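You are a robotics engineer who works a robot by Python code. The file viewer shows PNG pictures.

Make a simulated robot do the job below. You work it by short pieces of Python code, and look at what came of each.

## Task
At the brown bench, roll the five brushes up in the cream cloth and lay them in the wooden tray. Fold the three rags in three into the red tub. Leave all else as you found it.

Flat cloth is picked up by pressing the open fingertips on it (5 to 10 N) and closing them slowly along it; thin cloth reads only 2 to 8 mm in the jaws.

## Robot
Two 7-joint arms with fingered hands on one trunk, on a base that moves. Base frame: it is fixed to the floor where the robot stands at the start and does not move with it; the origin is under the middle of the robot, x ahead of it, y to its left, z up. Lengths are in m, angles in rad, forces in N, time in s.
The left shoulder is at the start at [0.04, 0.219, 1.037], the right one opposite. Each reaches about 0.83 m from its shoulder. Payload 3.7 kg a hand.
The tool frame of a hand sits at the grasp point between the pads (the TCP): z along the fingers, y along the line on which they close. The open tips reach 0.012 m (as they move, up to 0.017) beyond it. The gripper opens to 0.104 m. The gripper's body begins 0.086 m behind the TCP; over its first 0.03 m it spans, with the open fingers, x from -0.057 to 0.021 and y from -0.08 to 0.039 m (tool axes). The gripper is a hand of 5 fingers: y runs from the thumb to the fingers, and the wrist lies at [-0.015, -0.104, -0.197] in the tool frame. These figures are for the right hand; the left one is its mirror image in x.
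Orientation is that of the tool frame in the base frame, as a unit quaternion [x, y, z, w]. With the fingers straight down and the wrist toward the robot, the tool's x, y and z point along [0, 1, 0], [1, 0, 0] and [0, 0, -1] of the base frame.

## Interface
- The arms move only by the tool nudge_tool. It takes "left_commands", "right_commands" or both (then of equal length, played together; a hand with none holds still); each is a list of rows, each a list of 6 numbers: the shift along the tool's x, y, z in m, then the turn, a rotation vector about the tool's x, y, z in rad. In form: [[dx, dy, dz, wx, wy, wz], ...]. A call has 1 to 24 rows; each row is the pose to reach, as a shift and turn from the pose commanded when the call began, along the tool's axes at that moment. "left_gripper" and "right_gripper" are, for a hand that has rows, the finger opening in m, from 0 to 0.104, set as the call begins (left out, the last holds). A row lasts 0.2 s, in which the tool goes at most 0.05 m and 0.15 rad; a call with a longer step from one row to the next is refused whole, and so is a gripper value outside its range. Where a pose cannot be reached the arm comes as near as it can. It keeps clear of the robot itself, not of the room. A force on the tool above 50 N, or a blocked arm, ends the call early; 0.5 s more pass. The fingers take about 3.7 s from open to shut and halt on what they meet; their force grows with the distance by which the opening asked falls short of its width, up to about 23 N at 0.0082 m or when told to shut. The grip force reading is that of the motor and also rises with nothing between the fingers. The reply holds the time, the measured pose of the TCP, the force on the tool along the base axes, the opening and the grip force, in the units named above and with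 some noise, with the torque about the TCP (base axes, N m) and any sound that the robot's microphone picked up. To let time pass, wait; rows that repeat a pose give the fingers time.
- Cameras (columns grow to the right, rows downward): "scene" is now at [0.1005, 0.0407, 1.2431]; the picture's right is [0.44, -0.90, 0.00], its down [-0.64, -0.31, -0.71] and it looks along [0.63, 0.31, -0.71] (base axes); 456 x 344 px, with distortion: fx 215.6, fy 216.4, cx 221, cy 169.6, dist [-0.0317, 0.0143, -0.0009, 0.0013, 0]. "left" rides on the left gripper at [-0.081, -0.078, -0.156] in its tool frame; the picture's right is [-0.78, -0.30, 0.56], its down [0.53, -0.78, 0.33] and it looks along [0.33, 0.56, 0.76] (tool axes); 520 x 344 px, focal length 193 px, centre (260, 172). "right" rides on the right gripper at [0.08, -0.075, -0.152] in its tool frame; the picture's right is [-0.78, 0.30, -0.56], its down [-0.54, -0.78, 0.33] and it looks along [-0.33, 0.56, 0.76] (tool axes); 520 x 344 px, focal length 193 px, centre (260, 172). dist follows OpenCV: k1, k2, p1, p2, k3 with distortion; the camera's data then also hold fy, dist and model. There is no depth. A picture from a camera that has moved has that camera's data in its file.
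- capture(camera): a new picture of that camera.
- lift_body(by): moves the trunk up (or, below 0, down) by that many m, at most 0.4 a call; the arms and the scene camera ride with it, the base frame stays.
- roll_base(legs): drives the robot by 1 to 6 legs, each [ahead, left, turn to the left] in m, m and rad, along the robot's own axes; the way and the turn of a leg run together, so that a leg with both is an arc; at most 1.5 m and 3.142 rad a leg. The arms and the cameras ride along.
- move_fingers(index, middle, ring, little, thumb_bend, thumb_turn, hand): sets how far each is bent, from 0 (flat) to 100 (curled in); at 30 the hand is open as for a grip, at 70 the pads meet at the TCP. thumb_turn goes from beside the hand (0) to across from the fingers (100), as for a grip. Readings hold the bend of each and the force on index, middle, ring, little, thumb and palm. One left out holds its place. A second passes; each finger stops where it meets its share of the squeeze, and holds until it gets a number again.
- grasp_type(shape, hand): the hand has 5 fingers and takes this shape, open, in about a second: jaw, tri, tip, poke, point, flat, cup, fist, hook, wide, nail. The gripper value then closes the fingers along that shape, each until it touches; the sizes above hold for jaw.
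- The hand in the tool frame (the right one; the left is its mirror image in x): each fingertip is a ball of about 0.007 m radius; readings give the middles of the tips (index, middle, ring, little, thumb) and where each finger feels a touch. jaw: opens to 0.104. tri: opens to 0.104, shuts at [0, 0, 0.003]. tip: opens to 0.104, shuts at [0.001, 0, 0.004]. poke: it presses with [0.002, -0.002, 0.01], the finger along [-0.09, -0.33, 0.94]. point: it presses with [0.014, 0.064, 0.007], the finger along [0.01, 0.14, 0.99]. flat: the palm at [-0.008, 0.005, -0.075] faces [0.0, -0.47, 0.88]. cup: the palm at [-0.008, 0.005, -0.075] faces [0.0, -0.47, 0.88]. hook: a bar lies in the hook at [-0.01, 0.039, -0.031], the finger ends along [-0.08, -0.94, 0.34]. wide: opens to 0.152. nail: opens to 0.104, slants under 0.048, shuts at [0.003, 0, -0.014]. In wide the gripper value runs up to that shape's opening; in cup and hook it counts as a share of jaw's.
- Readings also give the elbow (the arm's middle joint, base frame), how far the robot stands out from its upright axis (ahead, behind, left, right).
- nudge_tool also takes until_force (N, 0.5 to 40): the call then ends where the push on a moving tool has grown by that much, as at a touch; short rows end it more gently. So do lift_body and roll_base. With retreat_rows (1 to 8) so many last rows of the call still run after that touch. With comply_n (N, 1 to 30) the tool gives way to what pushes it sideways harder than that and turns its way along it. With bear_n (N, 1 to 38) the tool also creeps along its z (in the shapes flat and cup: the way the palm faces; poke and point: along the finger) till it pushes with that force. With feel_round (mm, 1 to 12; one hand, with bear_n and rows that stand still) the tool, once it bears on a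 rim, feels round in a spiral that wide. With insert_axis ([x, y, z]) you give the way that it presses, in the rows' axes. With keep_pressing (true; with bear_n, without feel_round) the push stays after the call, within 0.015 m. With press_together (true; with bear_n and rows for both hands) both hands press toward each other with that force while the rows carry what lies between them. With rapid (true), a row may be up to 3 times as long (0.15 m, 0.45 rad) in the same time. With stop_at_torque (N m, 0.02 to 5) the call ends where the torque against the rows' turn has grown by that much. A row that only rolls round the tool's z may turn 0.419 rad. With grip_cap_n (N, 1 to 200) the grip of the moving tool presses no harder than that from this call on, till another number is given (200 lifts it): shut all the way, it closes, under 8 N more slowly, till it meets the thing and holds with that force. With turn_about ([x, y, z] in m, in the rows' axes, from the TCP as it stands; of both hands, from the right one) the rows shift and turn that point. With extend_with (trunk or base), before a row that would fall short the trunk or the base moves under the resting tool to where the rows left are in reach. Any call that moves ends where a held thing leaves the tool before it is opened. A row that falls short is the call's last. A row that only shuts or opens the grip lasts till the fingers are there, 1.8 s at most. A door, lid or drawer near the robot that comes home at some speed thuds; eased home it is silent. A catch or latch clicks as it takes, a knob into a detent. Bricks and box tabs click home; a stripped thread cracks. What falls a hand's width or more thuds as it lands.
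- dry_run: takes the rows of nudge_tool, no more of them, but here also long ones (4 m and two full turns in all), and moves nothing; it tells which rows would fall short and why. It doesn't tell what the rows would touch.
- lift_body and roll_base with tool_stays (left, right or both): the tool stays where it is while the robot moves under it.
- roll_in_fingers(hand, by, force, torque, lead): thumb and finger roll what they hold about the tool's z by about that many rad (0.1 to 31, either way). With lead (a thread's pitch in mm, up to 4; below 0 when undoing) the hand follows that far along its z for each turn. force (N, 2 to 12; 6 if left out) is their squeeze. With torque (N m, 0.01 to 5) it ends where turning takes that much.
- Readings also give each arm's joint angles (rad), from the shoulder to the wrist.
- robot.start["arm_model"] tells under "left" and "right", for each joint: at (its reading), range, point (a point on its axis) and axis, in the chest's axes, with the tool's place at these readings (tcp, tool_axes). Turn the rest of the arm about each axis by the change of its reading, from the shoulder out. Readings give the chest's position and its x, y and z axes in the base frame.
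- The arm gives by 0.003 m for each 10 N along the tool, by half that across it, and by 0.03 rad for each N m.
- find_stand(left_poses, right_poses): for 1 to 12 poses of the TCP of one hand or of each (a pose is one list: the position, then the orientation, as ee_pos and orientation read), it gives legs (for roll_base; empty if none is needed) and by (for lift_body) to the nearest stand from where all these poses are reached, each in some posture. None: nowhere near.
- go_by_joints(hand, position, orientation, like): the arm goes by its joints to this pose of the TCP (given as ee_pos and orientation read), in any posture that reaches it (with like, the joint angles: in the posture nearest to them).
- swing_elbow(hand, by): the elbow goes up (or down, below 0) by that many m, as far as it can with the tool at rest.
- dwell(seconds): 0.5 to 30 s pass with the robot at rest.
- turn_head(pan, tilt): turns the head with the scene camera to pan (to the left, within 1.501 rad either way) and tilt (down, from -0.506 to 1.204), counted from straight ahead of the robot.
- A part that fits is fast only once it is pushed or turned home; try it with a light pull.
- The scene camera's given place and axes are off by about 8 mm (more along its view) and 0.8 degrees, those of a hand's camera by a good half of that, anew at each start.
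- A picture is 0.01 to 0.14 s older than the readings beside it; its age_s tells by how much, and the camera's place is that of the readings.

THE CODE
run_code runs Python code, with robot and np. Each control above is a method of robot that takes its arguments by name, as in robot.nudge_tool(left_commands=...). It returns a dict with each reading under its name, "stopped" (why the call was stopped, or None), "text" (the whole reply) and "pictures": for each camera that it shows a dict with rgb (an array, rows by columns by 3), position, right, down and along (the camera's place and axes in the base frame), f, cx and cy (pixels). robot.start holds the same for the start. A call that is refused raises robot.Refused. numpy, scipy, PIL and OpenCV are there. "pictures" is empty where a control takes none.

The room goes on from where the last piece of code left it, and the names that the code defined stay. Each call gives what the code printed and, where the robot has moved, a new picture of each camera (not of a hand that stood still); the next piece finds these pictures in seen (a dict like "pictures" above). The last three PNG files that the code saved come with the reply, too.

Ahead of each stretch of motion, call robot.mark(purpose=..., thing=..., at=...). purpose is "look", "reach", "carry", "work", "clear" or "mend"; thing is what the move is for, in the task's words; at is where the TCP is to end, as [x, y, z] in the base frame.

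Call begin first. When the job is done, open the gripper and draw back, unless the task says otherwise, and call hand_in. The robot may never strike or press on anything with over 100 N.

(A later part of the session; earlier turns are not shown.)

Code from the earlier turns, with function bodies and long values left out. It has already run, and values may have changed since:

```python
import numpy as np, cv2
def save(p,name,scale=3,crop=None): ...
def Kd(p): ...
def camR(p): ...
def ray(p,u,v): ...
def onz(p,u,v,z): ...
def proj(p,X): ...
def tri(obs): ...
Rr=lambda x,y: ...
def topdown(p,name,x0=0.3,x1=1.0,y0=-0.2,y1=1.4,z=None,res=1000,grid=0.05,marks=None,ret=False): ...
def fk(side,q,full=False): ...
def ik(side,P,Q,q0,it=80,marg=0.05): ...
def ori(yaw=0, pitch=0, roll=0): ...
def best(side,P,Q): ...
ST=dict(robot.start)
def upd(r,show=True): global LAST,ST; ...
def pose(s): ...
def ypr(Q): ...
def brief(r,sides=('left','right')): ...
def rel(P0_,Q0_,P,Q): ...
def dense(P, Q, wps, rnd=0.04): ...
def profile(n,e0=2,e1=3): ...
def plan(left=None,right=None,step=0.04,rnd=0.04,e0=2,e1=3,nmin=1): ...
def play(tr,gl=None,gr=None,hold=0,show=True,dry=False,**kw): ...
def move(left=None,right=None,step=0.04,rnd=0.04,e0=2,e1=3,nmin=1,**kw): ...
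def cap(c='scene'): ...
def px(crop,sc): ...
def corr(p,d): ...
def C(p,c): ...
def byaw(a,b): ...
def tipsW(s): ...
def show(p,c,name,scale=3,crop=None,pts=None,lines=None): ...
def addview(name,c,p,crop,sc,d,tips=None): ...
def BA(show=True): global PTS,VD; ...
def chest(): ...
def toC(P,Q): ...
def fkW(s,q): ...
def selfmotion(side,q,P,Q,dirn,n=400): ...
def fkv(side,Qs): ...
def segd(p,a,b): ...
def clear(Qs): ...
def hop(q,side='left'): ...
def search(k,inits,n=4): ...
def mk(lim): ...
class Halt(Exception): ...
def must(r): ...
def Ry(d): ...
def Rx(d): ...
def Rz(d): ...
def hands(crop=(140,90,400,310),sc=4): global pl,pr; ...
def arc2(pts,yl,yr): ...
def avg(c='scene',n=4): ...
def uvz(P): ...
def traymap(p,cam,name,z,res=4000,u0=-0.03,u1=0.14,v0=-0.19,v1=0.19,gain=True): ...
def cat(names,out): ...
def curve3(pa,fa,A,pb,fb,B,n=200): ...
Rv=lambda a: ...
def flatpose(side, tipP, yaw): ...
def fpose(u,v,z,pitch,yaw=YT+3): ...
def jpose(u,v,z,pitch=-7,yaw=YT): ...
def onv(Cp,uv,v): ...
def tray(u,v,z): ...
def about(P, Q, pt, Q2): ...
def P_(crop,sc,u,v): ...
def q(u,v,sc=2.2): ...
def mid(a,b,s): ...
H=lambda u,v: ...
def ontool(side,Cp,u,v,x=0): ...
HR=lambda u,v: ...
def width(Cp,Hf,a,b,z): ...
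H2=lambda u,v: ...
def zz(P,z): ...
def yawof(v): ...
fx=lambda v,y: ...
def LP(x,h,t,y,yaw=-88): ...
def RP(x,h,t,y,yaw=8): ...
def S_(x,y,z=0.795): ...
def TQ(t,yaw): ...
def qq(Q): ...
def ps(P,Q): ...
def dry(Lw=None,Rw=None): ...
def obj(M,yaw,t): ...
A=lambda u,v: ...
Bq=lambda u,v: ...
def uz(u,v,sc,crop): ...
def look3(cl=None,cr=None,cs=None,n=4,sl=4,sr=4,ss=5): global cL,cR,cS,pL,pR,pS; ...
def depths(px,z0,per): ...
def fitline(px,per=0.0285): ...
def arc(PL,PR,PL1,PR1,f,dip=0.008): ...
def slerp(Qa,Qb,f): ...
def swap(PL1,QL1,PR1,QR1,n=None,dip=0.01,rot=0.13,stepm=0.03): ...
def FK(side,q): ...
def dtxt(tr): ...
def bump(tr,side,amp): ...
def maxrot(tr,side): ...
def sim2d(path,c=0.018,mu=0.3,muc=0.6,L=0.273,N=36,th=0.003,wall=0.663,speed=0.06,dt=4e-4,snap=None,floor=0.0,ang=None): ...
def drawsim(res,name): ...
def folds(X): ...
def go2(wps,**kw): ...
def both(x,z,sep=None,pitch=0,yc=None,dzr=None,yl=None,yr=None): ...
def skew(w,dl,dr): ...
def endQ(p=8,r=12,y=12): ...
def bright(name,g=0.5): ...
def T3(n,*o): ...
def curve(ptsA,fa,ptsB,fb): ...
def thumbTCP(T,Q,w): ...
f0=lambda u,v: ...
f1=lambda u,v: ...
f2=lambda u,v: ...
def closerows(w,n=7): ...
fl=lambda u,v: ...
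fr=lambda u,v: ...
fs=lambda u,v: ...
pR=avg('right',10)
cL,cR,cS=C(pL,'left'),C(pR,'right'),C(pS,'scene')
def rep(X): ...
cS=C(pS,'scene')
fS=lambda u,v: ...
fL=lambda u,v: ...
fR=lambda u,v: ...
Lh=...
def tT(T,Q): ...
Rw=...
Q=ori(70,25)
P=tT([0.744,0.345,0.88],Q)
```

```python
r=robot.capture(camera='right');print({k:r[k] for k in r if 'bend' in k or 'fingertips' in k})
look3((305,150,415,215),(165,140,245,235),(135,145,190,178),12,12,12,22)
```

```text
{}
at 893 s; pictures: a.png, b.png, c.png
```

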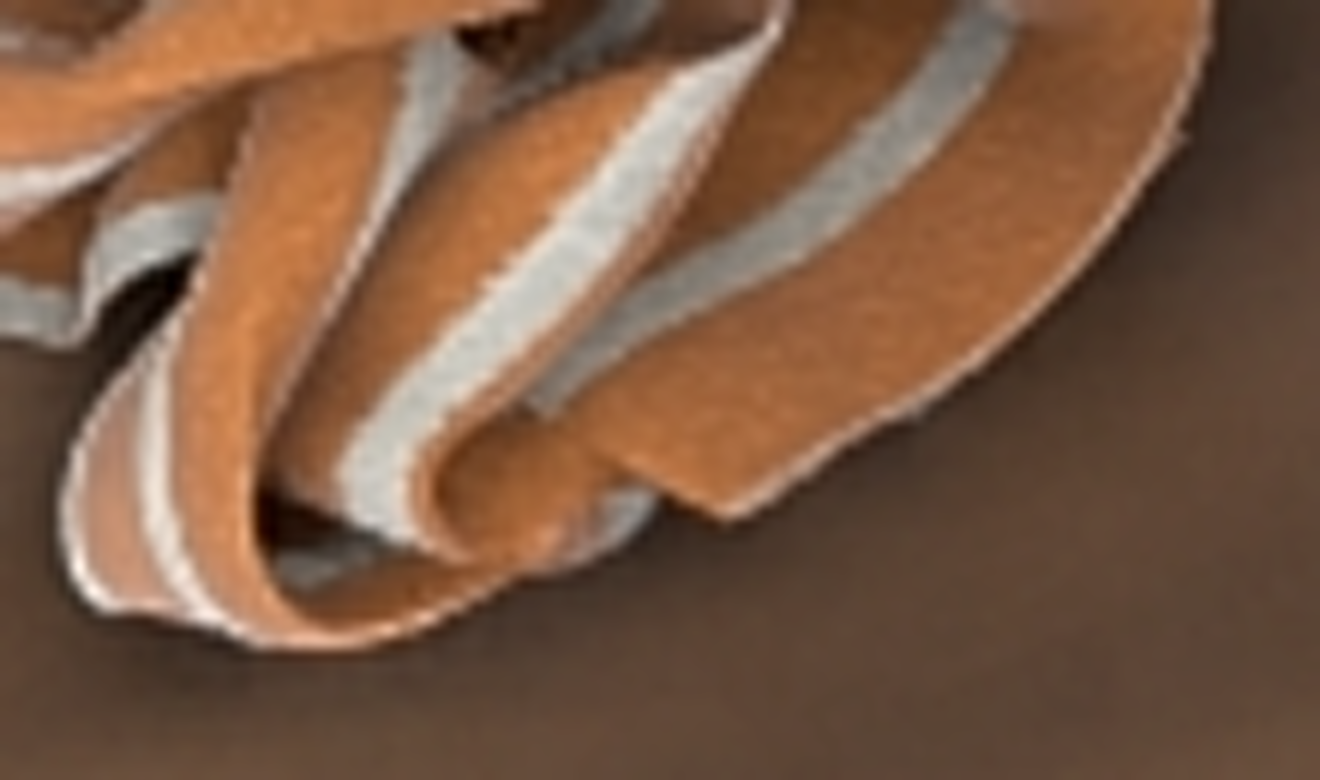

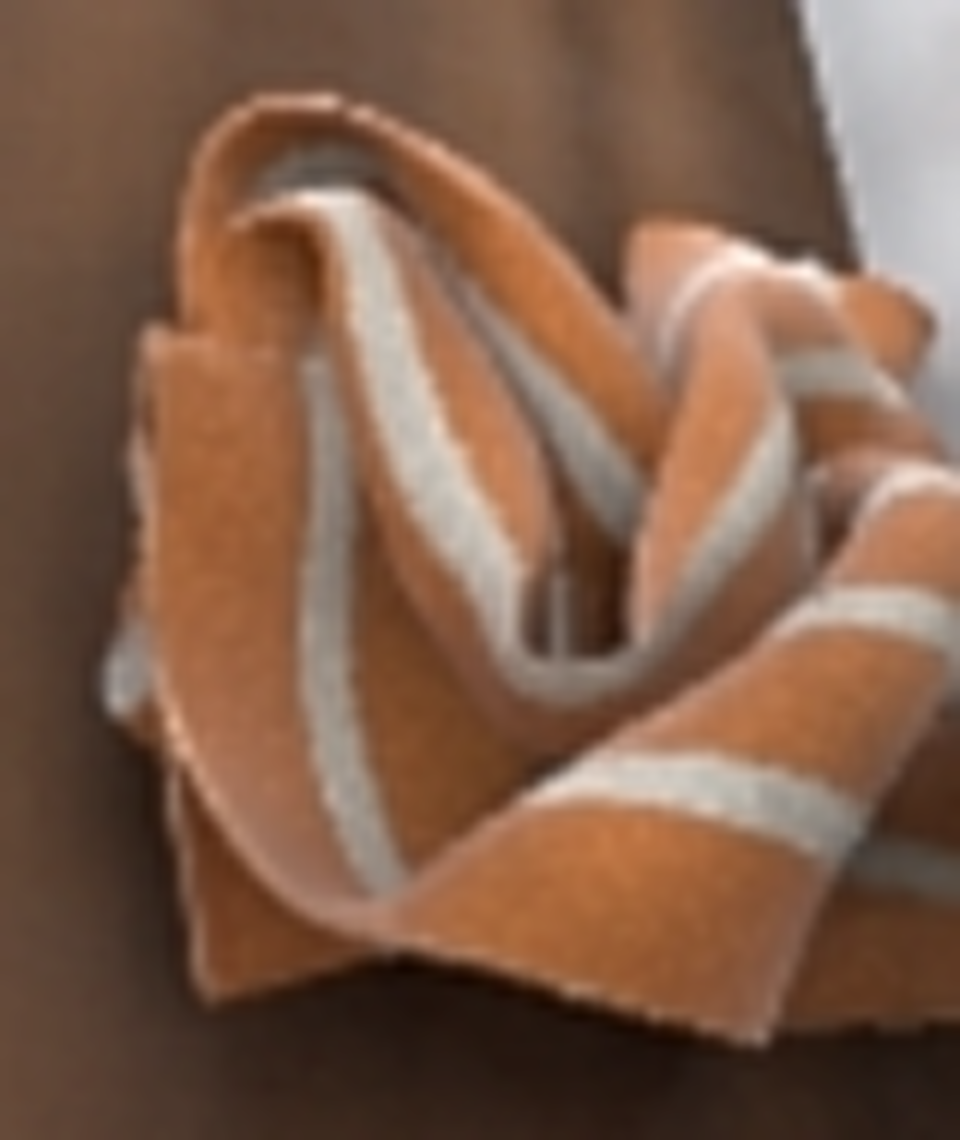

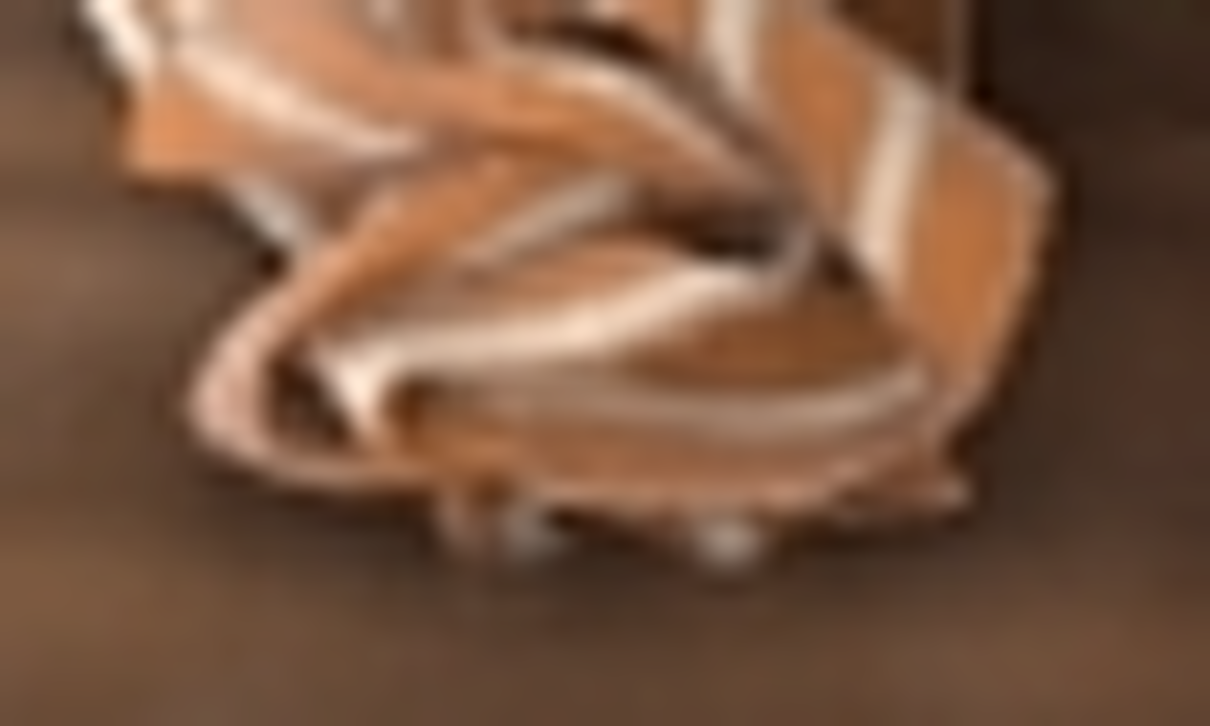

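```python
fS=lambda u,v:(cS,*uz(u,v,22,(135,145)))
fL=lambda u,v:(cL,*uz(u,v,12,(305,150)))
fR=lambda u,v:(cR,*uz(u,v,12,(165,140)))
Pc=T3('Pc',fL(730,522),fR(148,328))
s9=T3('s9 end',fL(535,405),fR(315,355))
Lh=[(730,522),(800,475),(880,420),(960,375),(1050,295),(1120,210),(1175,125),(1210,30)]
print('hem');curve([(148,400),(150,500),(152,600),(158,690),(185,770),(230,845),(300,905)],fR,Lh,fL)
print('s9');curve([(330,450),(330,550),(326,650),(332,750),(375,880)],fR,[(535,405),(620,335),(720,275),(820,215),(920,130),(990,20)],fL)
print('s8 ridge');curve([(330,205),(365,300),(400,420),(450,530),(500,630)],fR,[(400,535),(375,480),(400,420),(480,340),(570,245),(660,140),(740,60),(780,15)],fL)
T3('loop tip',fL(465,558),fR(235,225))
T3('white spot1',fL(635,510),fS(525,540));T3('white spot2',fR(120,690),fS(730,545),fL(912,415));T3('low fold',fR(205,1000),fS(968,497),fL(1185,138))
print('outer loop');curve([(180,320),(180,250),(205,150),(270,98)],fR,[(520,578),(440,615),(380,640),(330,640),(280,590),(255,510),(255,420)],fL)
```

```text
Pc [0.6888 0.4369 0.8193] [0.0033, 0.0033]
s9 end [0.7095 0.4457 0.8156] [0.0035, 0.0035]
hem
   (148, 400) [0.6924 0.4366 0.8093] 0.0026 0.0
   (150, 500) [0.6978 0.4361 0.7946] 0.0015 0.0
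   (152, 600) [0.7036 0.4355 0.7789] 0.0002 0.0
   (158, 690) [0.7062 0.4254 0.7752] 0.0 1.1
   (185, 770) [0.7049 0.4055 0.7872] 0.0 3.28
   (230, 845) [0.7076 0.3926 0.7929] 0.0 4.54
   (300, 905) [0.7117 0.3815 0.8004] 0.0 5.92
s9
   (330, 450) [0.7165 0.4456 0.8016] 0.0018 0.0
   (330, 550) [0.7236 0.4456 0.7849] 0.0008 0.0
   (326, 650) [0.7311 0.4455 0.7668] 0.0 0.02
   (332, 750) [0.736  0.4363 0.7586] 0.0 0.72
   (375, 880) [0.7314 0.4027 0.7784] 0.0 3.41
s8 ridge
   (330, 205) [0.7049 0.4632 0.8226] 0.0007 0.0
   (365, 300) [0.7148 0.4636 0.8102] 0.0 0.75
   (400, 420) [0.7259 0.4586 0.7975] 0.0 1.99
   (450, 530) [0.7309 0.4397 0.7999] 0.0 3.49
   (500, 630) [0.7358 0.424  0.8018] 0.0 4.64
loop tip [0.6982 0.4595 0.8184] [0.0033, 0.0033]
white spot1 [0.7061 0.4441 0.7888] [0.0014, 0.0014]
white spot2 [0.7004 0.4134 0.7897] [0.0038, 0.0029, 0.0022]
low fold [0.712  0.3773 0.7886] [0.0041, 0.0022, 0.0025]
outer loop
   (180, 320) [0.6992 0.4597 0.8015] 0.0032 0.32
   (180, 250) [0.6954 0.4602 0.8116] 0.0039 0.44
   (205, 150) [0.6903 0.4573 0.8289] 0.0036 0.22
   (270, 98) [0.692  0.4626 0.8344] 0.0007 0.94
at 893 s; pictures: none, as the robot has not moved
```

```python
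print('hem S-L');curve([(560,497),(640,510),(720,508),(800,490),(880,455)],fS,Lh,fL)
QL=ori(10,48);WL=0.032
T0=np.array([0.655,0.422,0.812]);P=thumbTCP(T0,QL,WL);print(P)
Lw=[(np.array([0.66,0.47,0.885]),ori(6,28)),(P,QL)];Rw=[(np.array([0.72,0.30,0.93]),ori(58,16)),(np.array([0.65,0.19,0.95]),ori(35,0))]
tr=plan(Lw,Rw,0.016);print(len(tr['left']),maxrot(tr,'left'),maxrot(tr,'right'),dtxt(tr))
print(dtxt(plan([(P,QL),(thumbTCP([0.703,0.43,0.80],QL,WL),QL)],None,0.02)))
```

```text
hem S-L
   (560, 497) [0.6946 0.4324 0.8129] 0.0 0.52
   (640, 510) [0.6979 0.4223 0.8056] 0.0 1.66
   (720, 508) [0.6989 0.4102 0.805 ] 0.0 3.07
   (800, 490) [0.7023 0.3983 0.8052] 0.0 4.19
   (880, 455) [0.7076 0.3863 0.8074] 0.0 5.55
[0.6679 0.4243 0.8318]
20 0.04617440789724411 0.040614043076718384 every row is in reach
every row is in reach
at 893 s; pictures: scene
```

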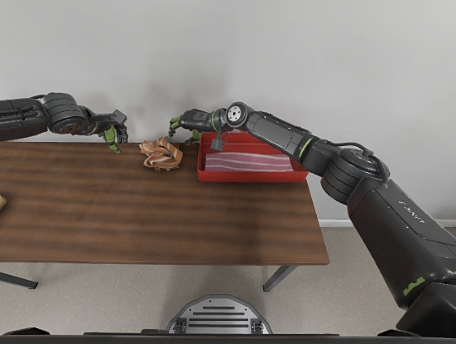

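```python
robot.mark(purpose='reach',thing='orange rag',at=P.round(3).tolist())
r=play(tr,gl=WL,gr=0.03,hold=1)
print(ST['left_elbow'],ST['left_joint angles'],tipsW('left').round(4))
look3((200,120,420,290),(110,40,290,190),(115,120,205,200),8,6,7,12)
```

```text
t 898.1 stopped: None
  L [0.6678 0.4248 0.8317] [10.  47.9 -0.2] F [-0.1, -0.5, 1.0] w 0.0304 g 0.0 ff [0.0, 0.0, 0.0, 0.1, 0.0, 0.1]
  R [0.6501 0.1901 0.95  ] [34.9  0.1 -0.1] F [0.5, -0.6, 0.2] w 0.0292 g 0.1 ff [0.0, 0.0, 0.0, 0.1, 0.1, 0.1]
[0.4159, 0.637, 1.0608] [1.134, 0.679, -2.093, 1.869, -0.543, -1.6, 2.169] [[0.6875 0.4192 0.8471]
 [0.6849 0.4371 0.8461]
 [0.6185 0.4417 0.8641]
 [0.6103 0.4513 0.8673]
 [0.6543 0.4224 0.8124]]
at 898 s; pictures: scene, right, left, a.png, b.png, c.png
```

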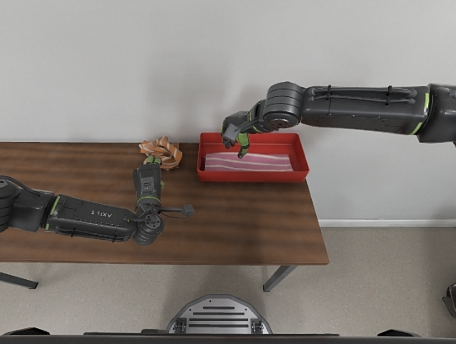

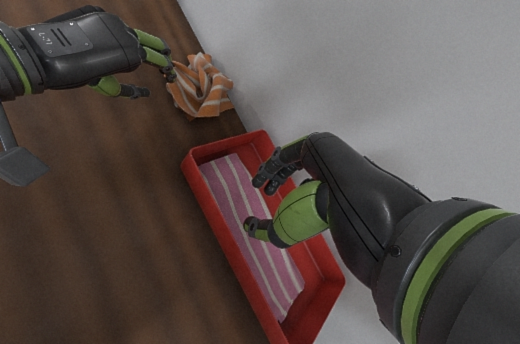

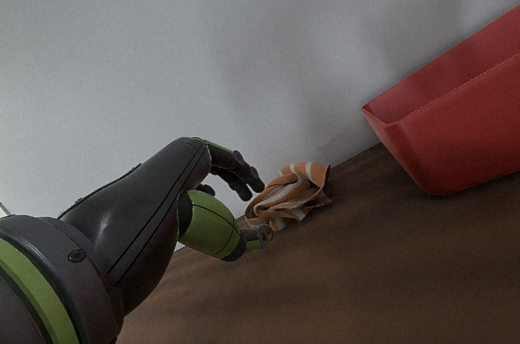

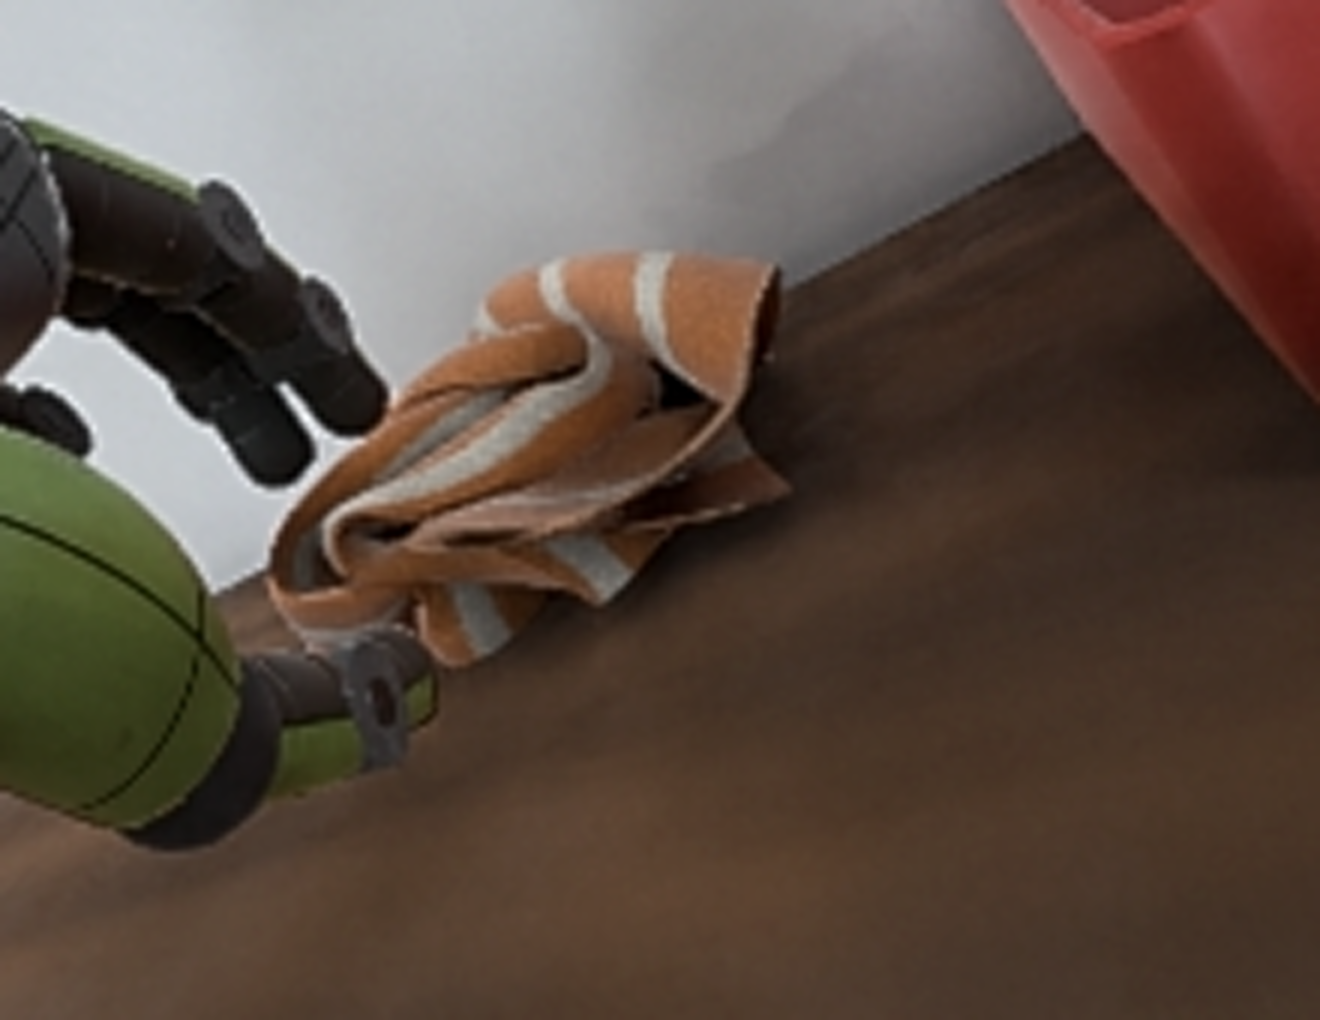

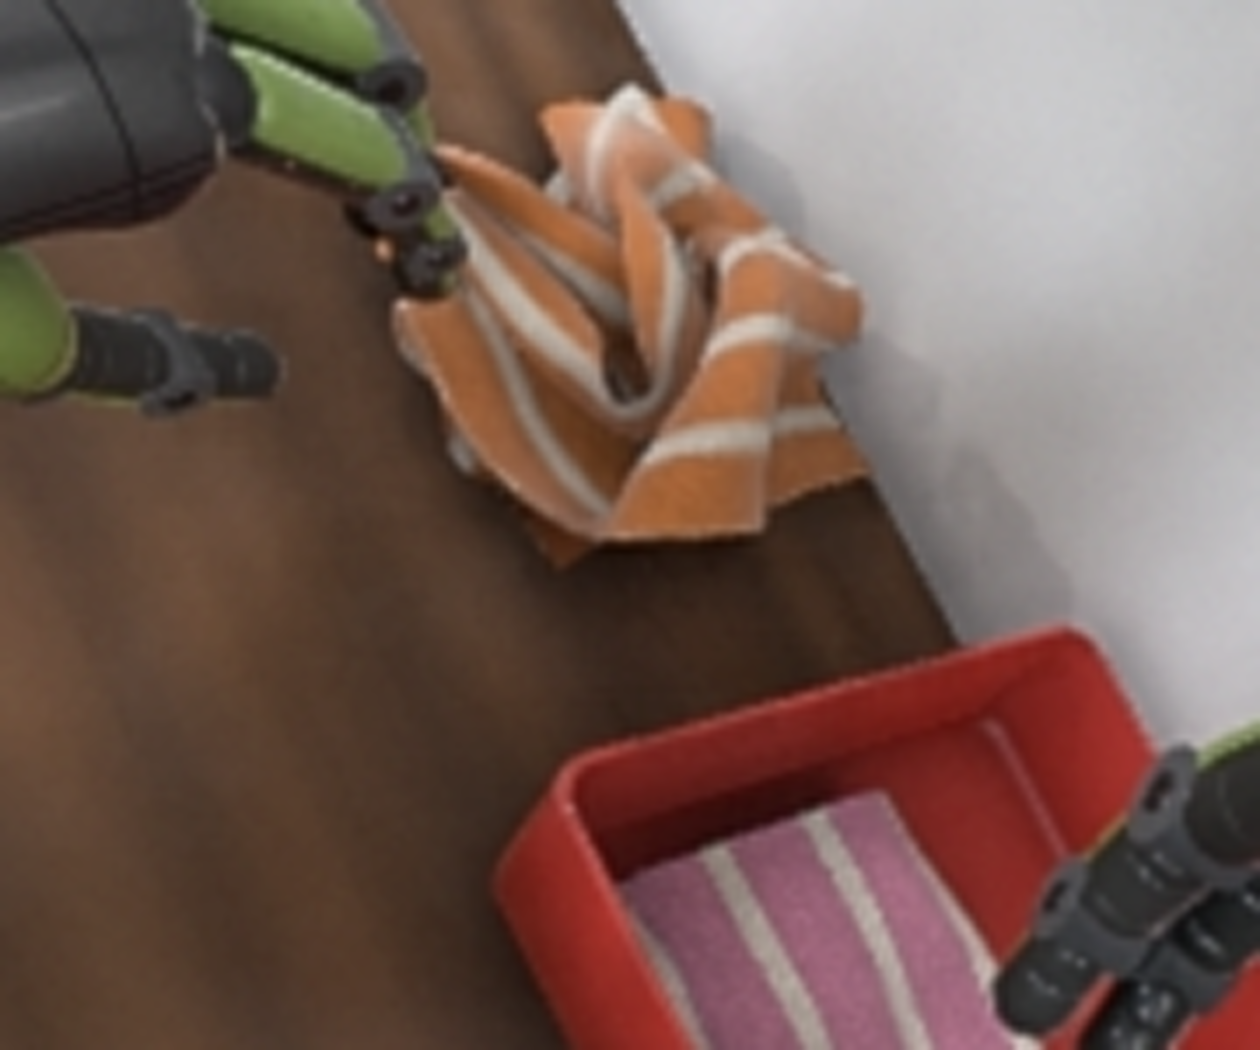

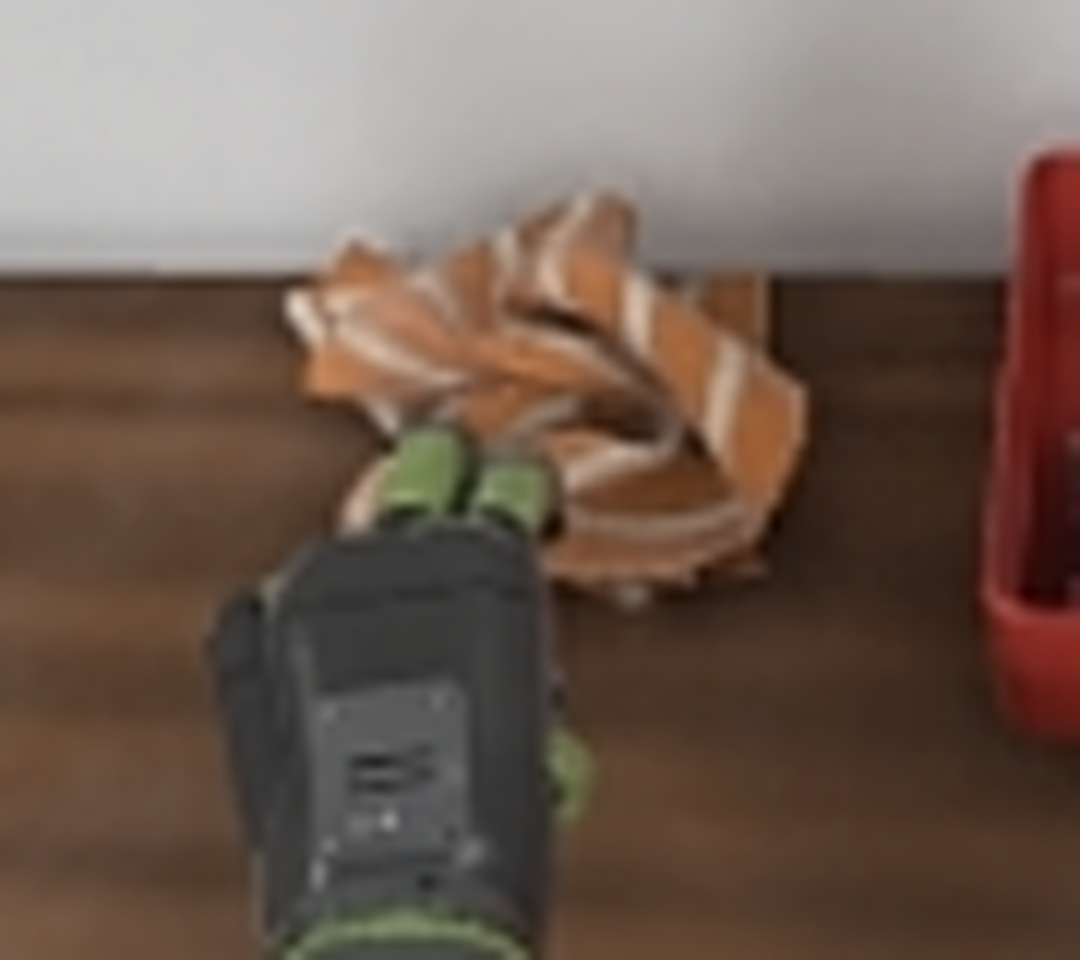

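```python
pL=avg('left',16);cL=C(pL,'left')
show(pL,'left','a.png',16,(240,185,325,240),pts=[[0.6922,0.4365,0.8162],[0.6979,0.4223,0.8056],[0.6989,0.4102,0.805],[0.7004,0.4134,0.7897],[0.7061,0.4441,0.7888]])
show(pR,'right','b.png',16,(135,65,205,125),pts=[[0.6922,0.4365,0.8162],tipsW('left')[4],tipsW('left')[0]])
```

```text
at 898 s; pictures: a.png, b.png
```

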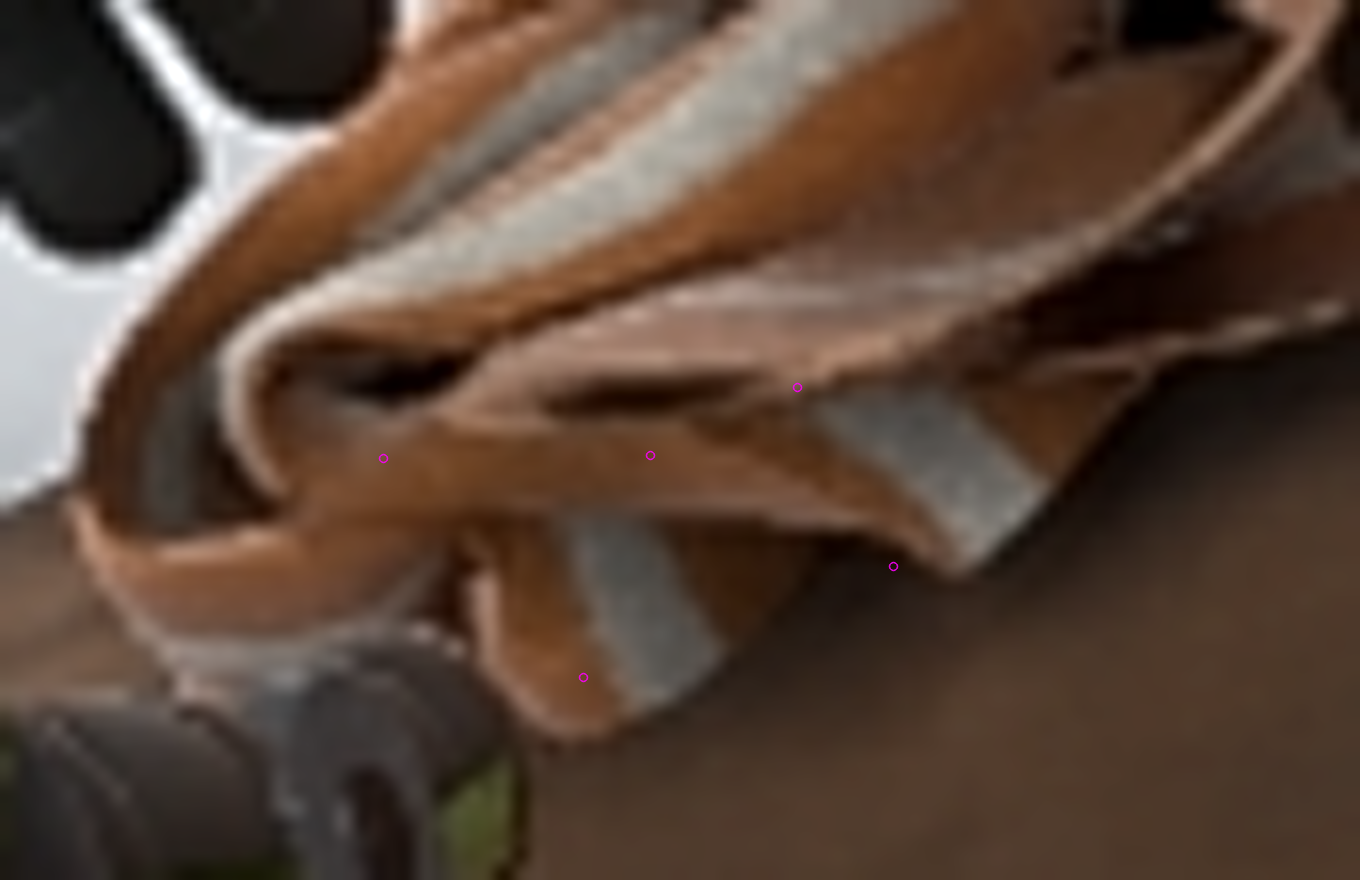

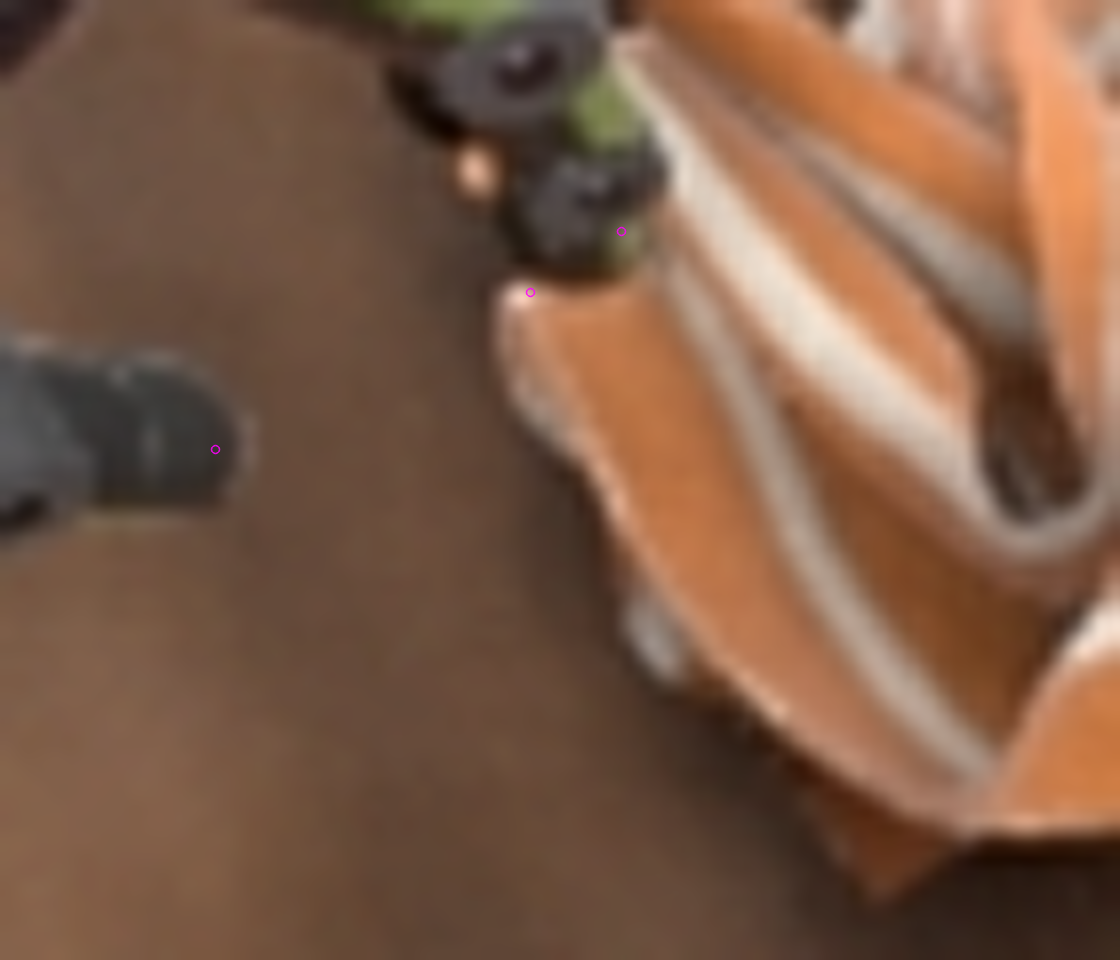

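```python
fL=lambda u,v:(cL,*uz(u,v,16,(240,185)))
fR=lambda u,v:(cR,*uz(u,v,16,(135,65)))
o1=np.array([0.7002,0.5297,0.9138])+ori(0)@np.array([-0.081,-0.078,-0.156])
def two(o1,d1,o2,d2):
    A=np.zeros((3,3));b=np.zeros(3)
    for o,d in ((o1,d1),(o2,d2)):
        d=d/np.linalg.norm(d);M=np.eye(3)-np.outer(d,d);A+=M;b+=M@o
    X=np.linalg.solve(A,b);d=d2/np.linalg.norm(d2);return X.round(4),round(float(np.linalg.norm((np.eye(3)-np.outer(d,d))@(X-o2))),4)
for px in [(440,412),(400,420),(480,425),(540,425)]:
    print(px,two(o1,np.array([0.6922,0.4370,0.8162])-o1,*ray(*fL(*px))))
T3('corner L-R',fL(440,412),fR(512,292));T3('spot2',fL(960,578),fR(665,680))
T3('thumb',(cL,*uz(400,680,6,(200,120))),fR(165,435));print(tipsW('left')[4])
for px in [(520,428),(700,415),(520,520),(700,520),(870,535),(350,480)]:
    o,d=ray(*fL(*px));print(px,(o+d*(0.700-o[0])/d[0]).round(4))
```

```text
(440, 412) (array([0.6942, 0.4349, 0.8155]), 0.0027)
(400, 420) (array([0.693 , 0.4358, 0.8172]), 0.0016)
(480, 425) (array([0.6953, 0.4343, 0.8127]), 0.0033)
(540, 425) (array([0.697 , 0.433 , 0.8095]), 0.0047)
corner L-R [0.6894 0.4314 0.8189] [0.0027, 0.0027]
spot2 [0.7004 0.4083 0.7866] [0.0013, 0.0013]
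thumb [0.6508 0.4203 0.8137] [0.0029, 0.0029]
[0.6543 0.4224 0.8124]
(520, 428) [0.7    0.431  0.8109]
(700, 415) [0.7    0.4183 0.8058]
(520, 520) [0.7    0.4358 0.8047]
(700, 520) [0.7    0.4235 0.7989]
(870, 535) [0.7    0.4131 0.7927]
(350, 480) [0.7    0.4458 0.8131]
at 898 s; pictures: none, as the robot has not moved
```

```python
WL=0.031
def tw(T,pitch,yaw=10): 
    Q=ori(yaw,pitch);return (thumbTCP(T,Q,WL),Q)
Lw=[tw([0.675,0.427,0.801],48),tw([0.6905,0.430,0.801],48)]
robot.mark(purpose='reach',thing='orange rag',at=Lw[-1][0].round(3).tolist())
r=move(left=Lw,step=0.007,rnd=0.008,hold=1);print(tipsW('left')[4].round(4))
look3((235,160,325,250),(135,65,205,125),(115,120,205,200),8,13,14,10)
```

```text
t 900.0 stopped: None
  L [0.7024 0.4319 0.8206] [ 9.9 48.   0.4] F [-0.1, -0.8, 0.8] w 0.0304 g 0.1 ff [0.0, 0.0, 0.1, 0.0, 0.0, 0.0]
[0.6889 0.4297 0.8013]
at 900 s; pictures: scene, left, a.png, b.png, c.png
```

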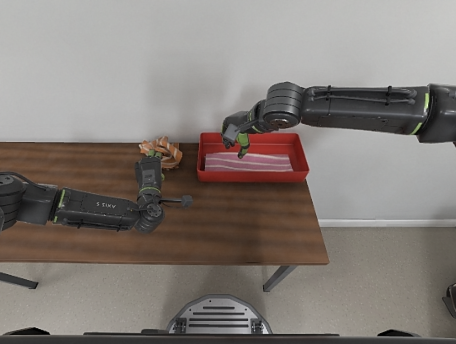

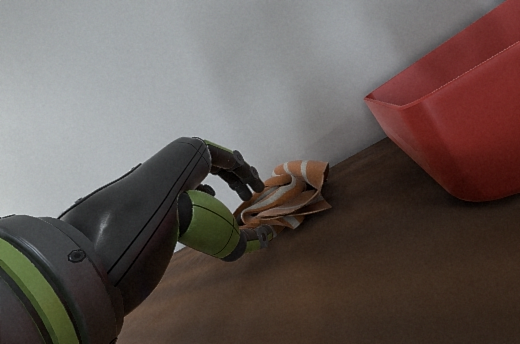

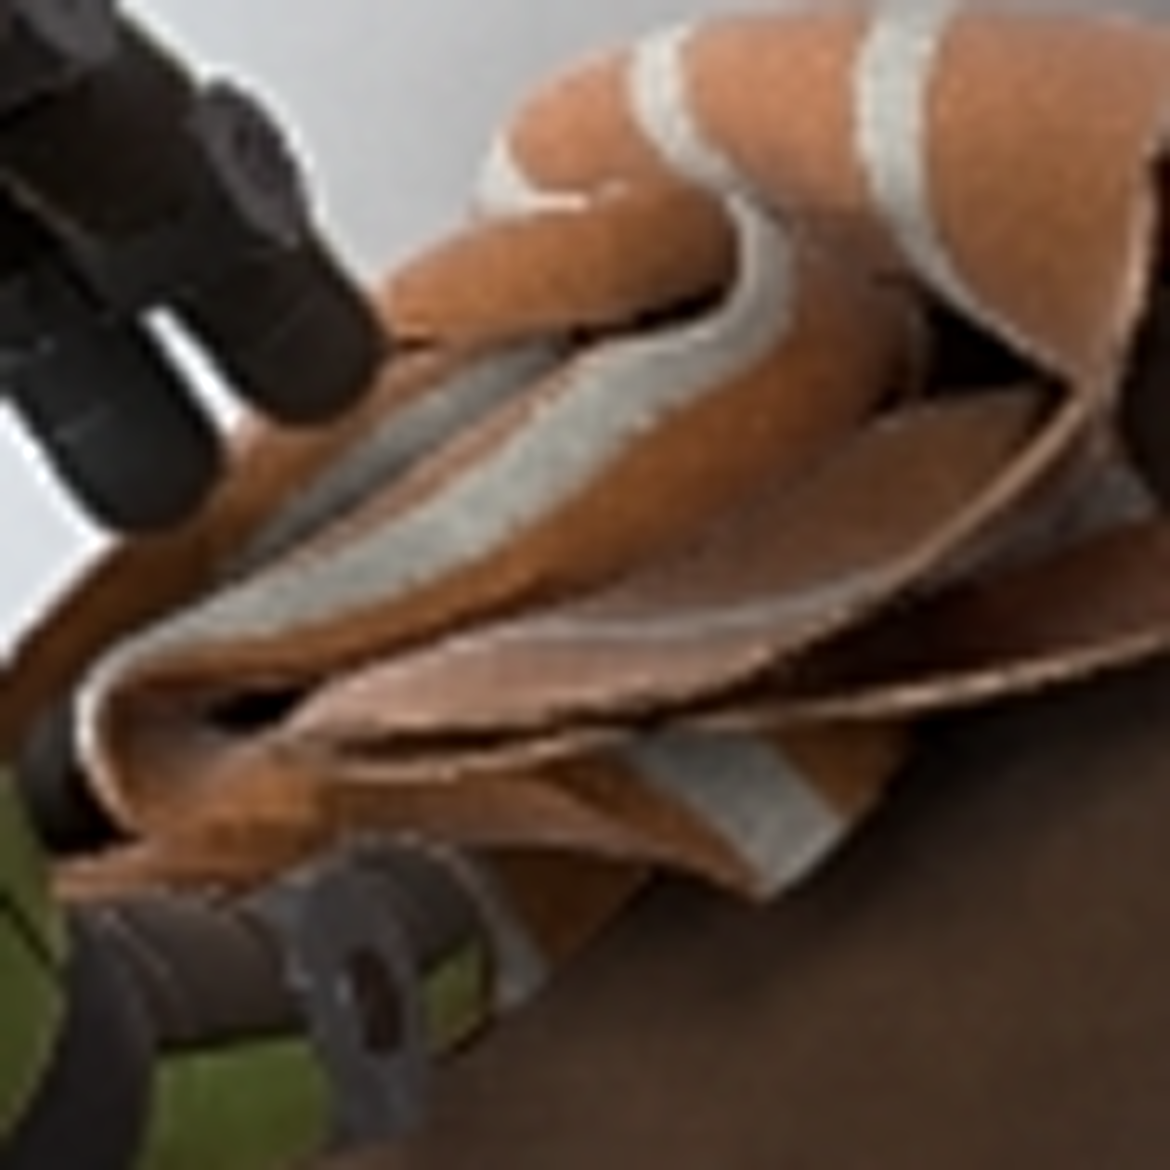

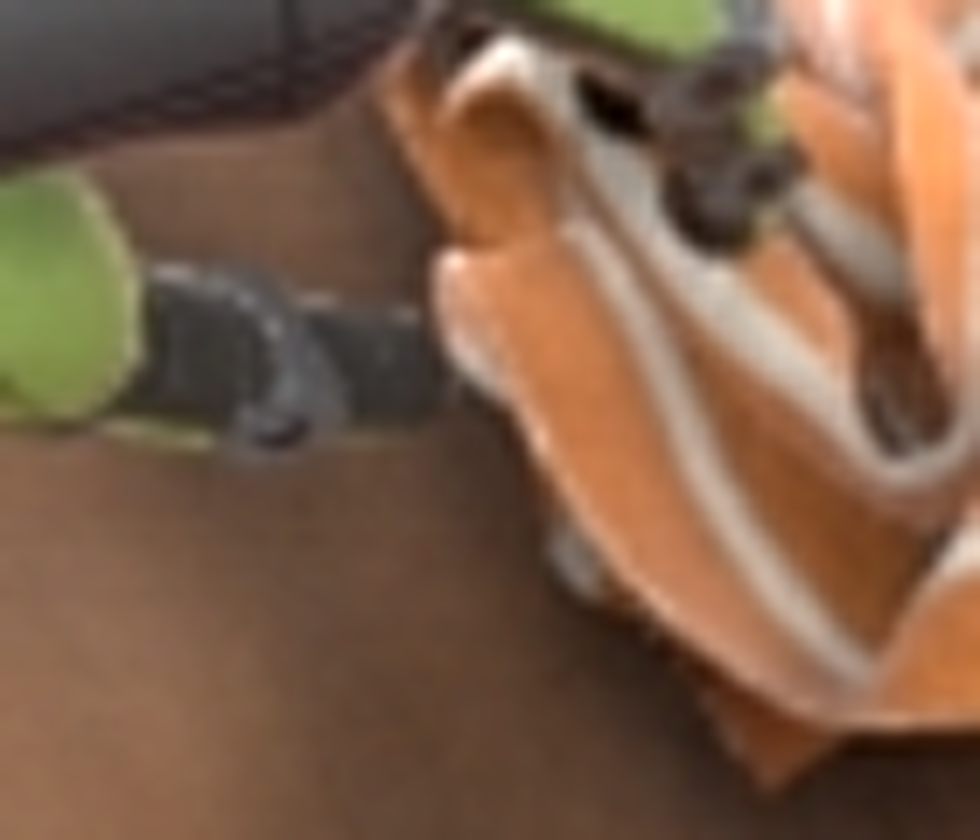

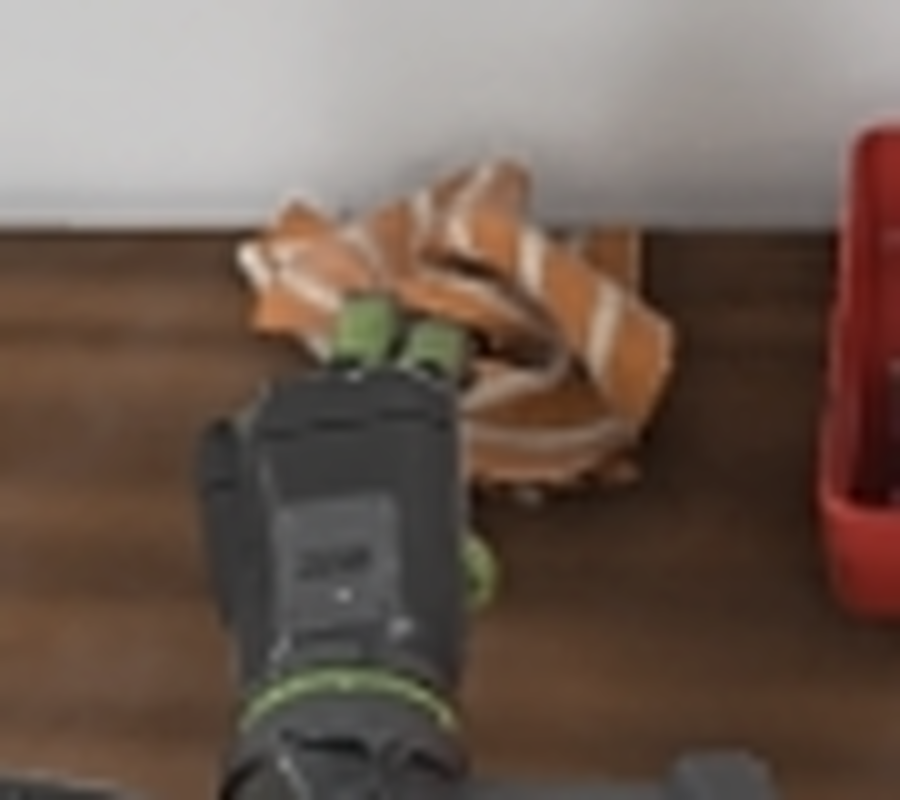

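```python
Lw=[tw([0.693,0.429,0.803],48),tw([0.6945,0.429,0.813],45),tw([0.702,0.430,0.819],40)]
robot.mark(purpose='reach',thing='orange rag',at=Lw[-1][0].round(3).tolist())
r=move(left=Lw,step=0.005,rnd=0.004,hold=1);print(tipsW('left')[4].round(4))
look3((235,160,325,250),(135,60,205,125),(115,120,205,200),8,13,14,10)
```

```text
t 902.7 stopped: None
  L [0.7176 0.4333 0.8365] [10.1 40.1 -0.2] F [-0.1, -0.5, 0.7] w 0.0304 g 0.0 ff [0.0, 0.0, 0.1, 0.1, 0.1, 0.1]
[0.7017 0.4304 0.8192]
at 903 s; pictures: scene, left, a.png, b.png, c.png
```

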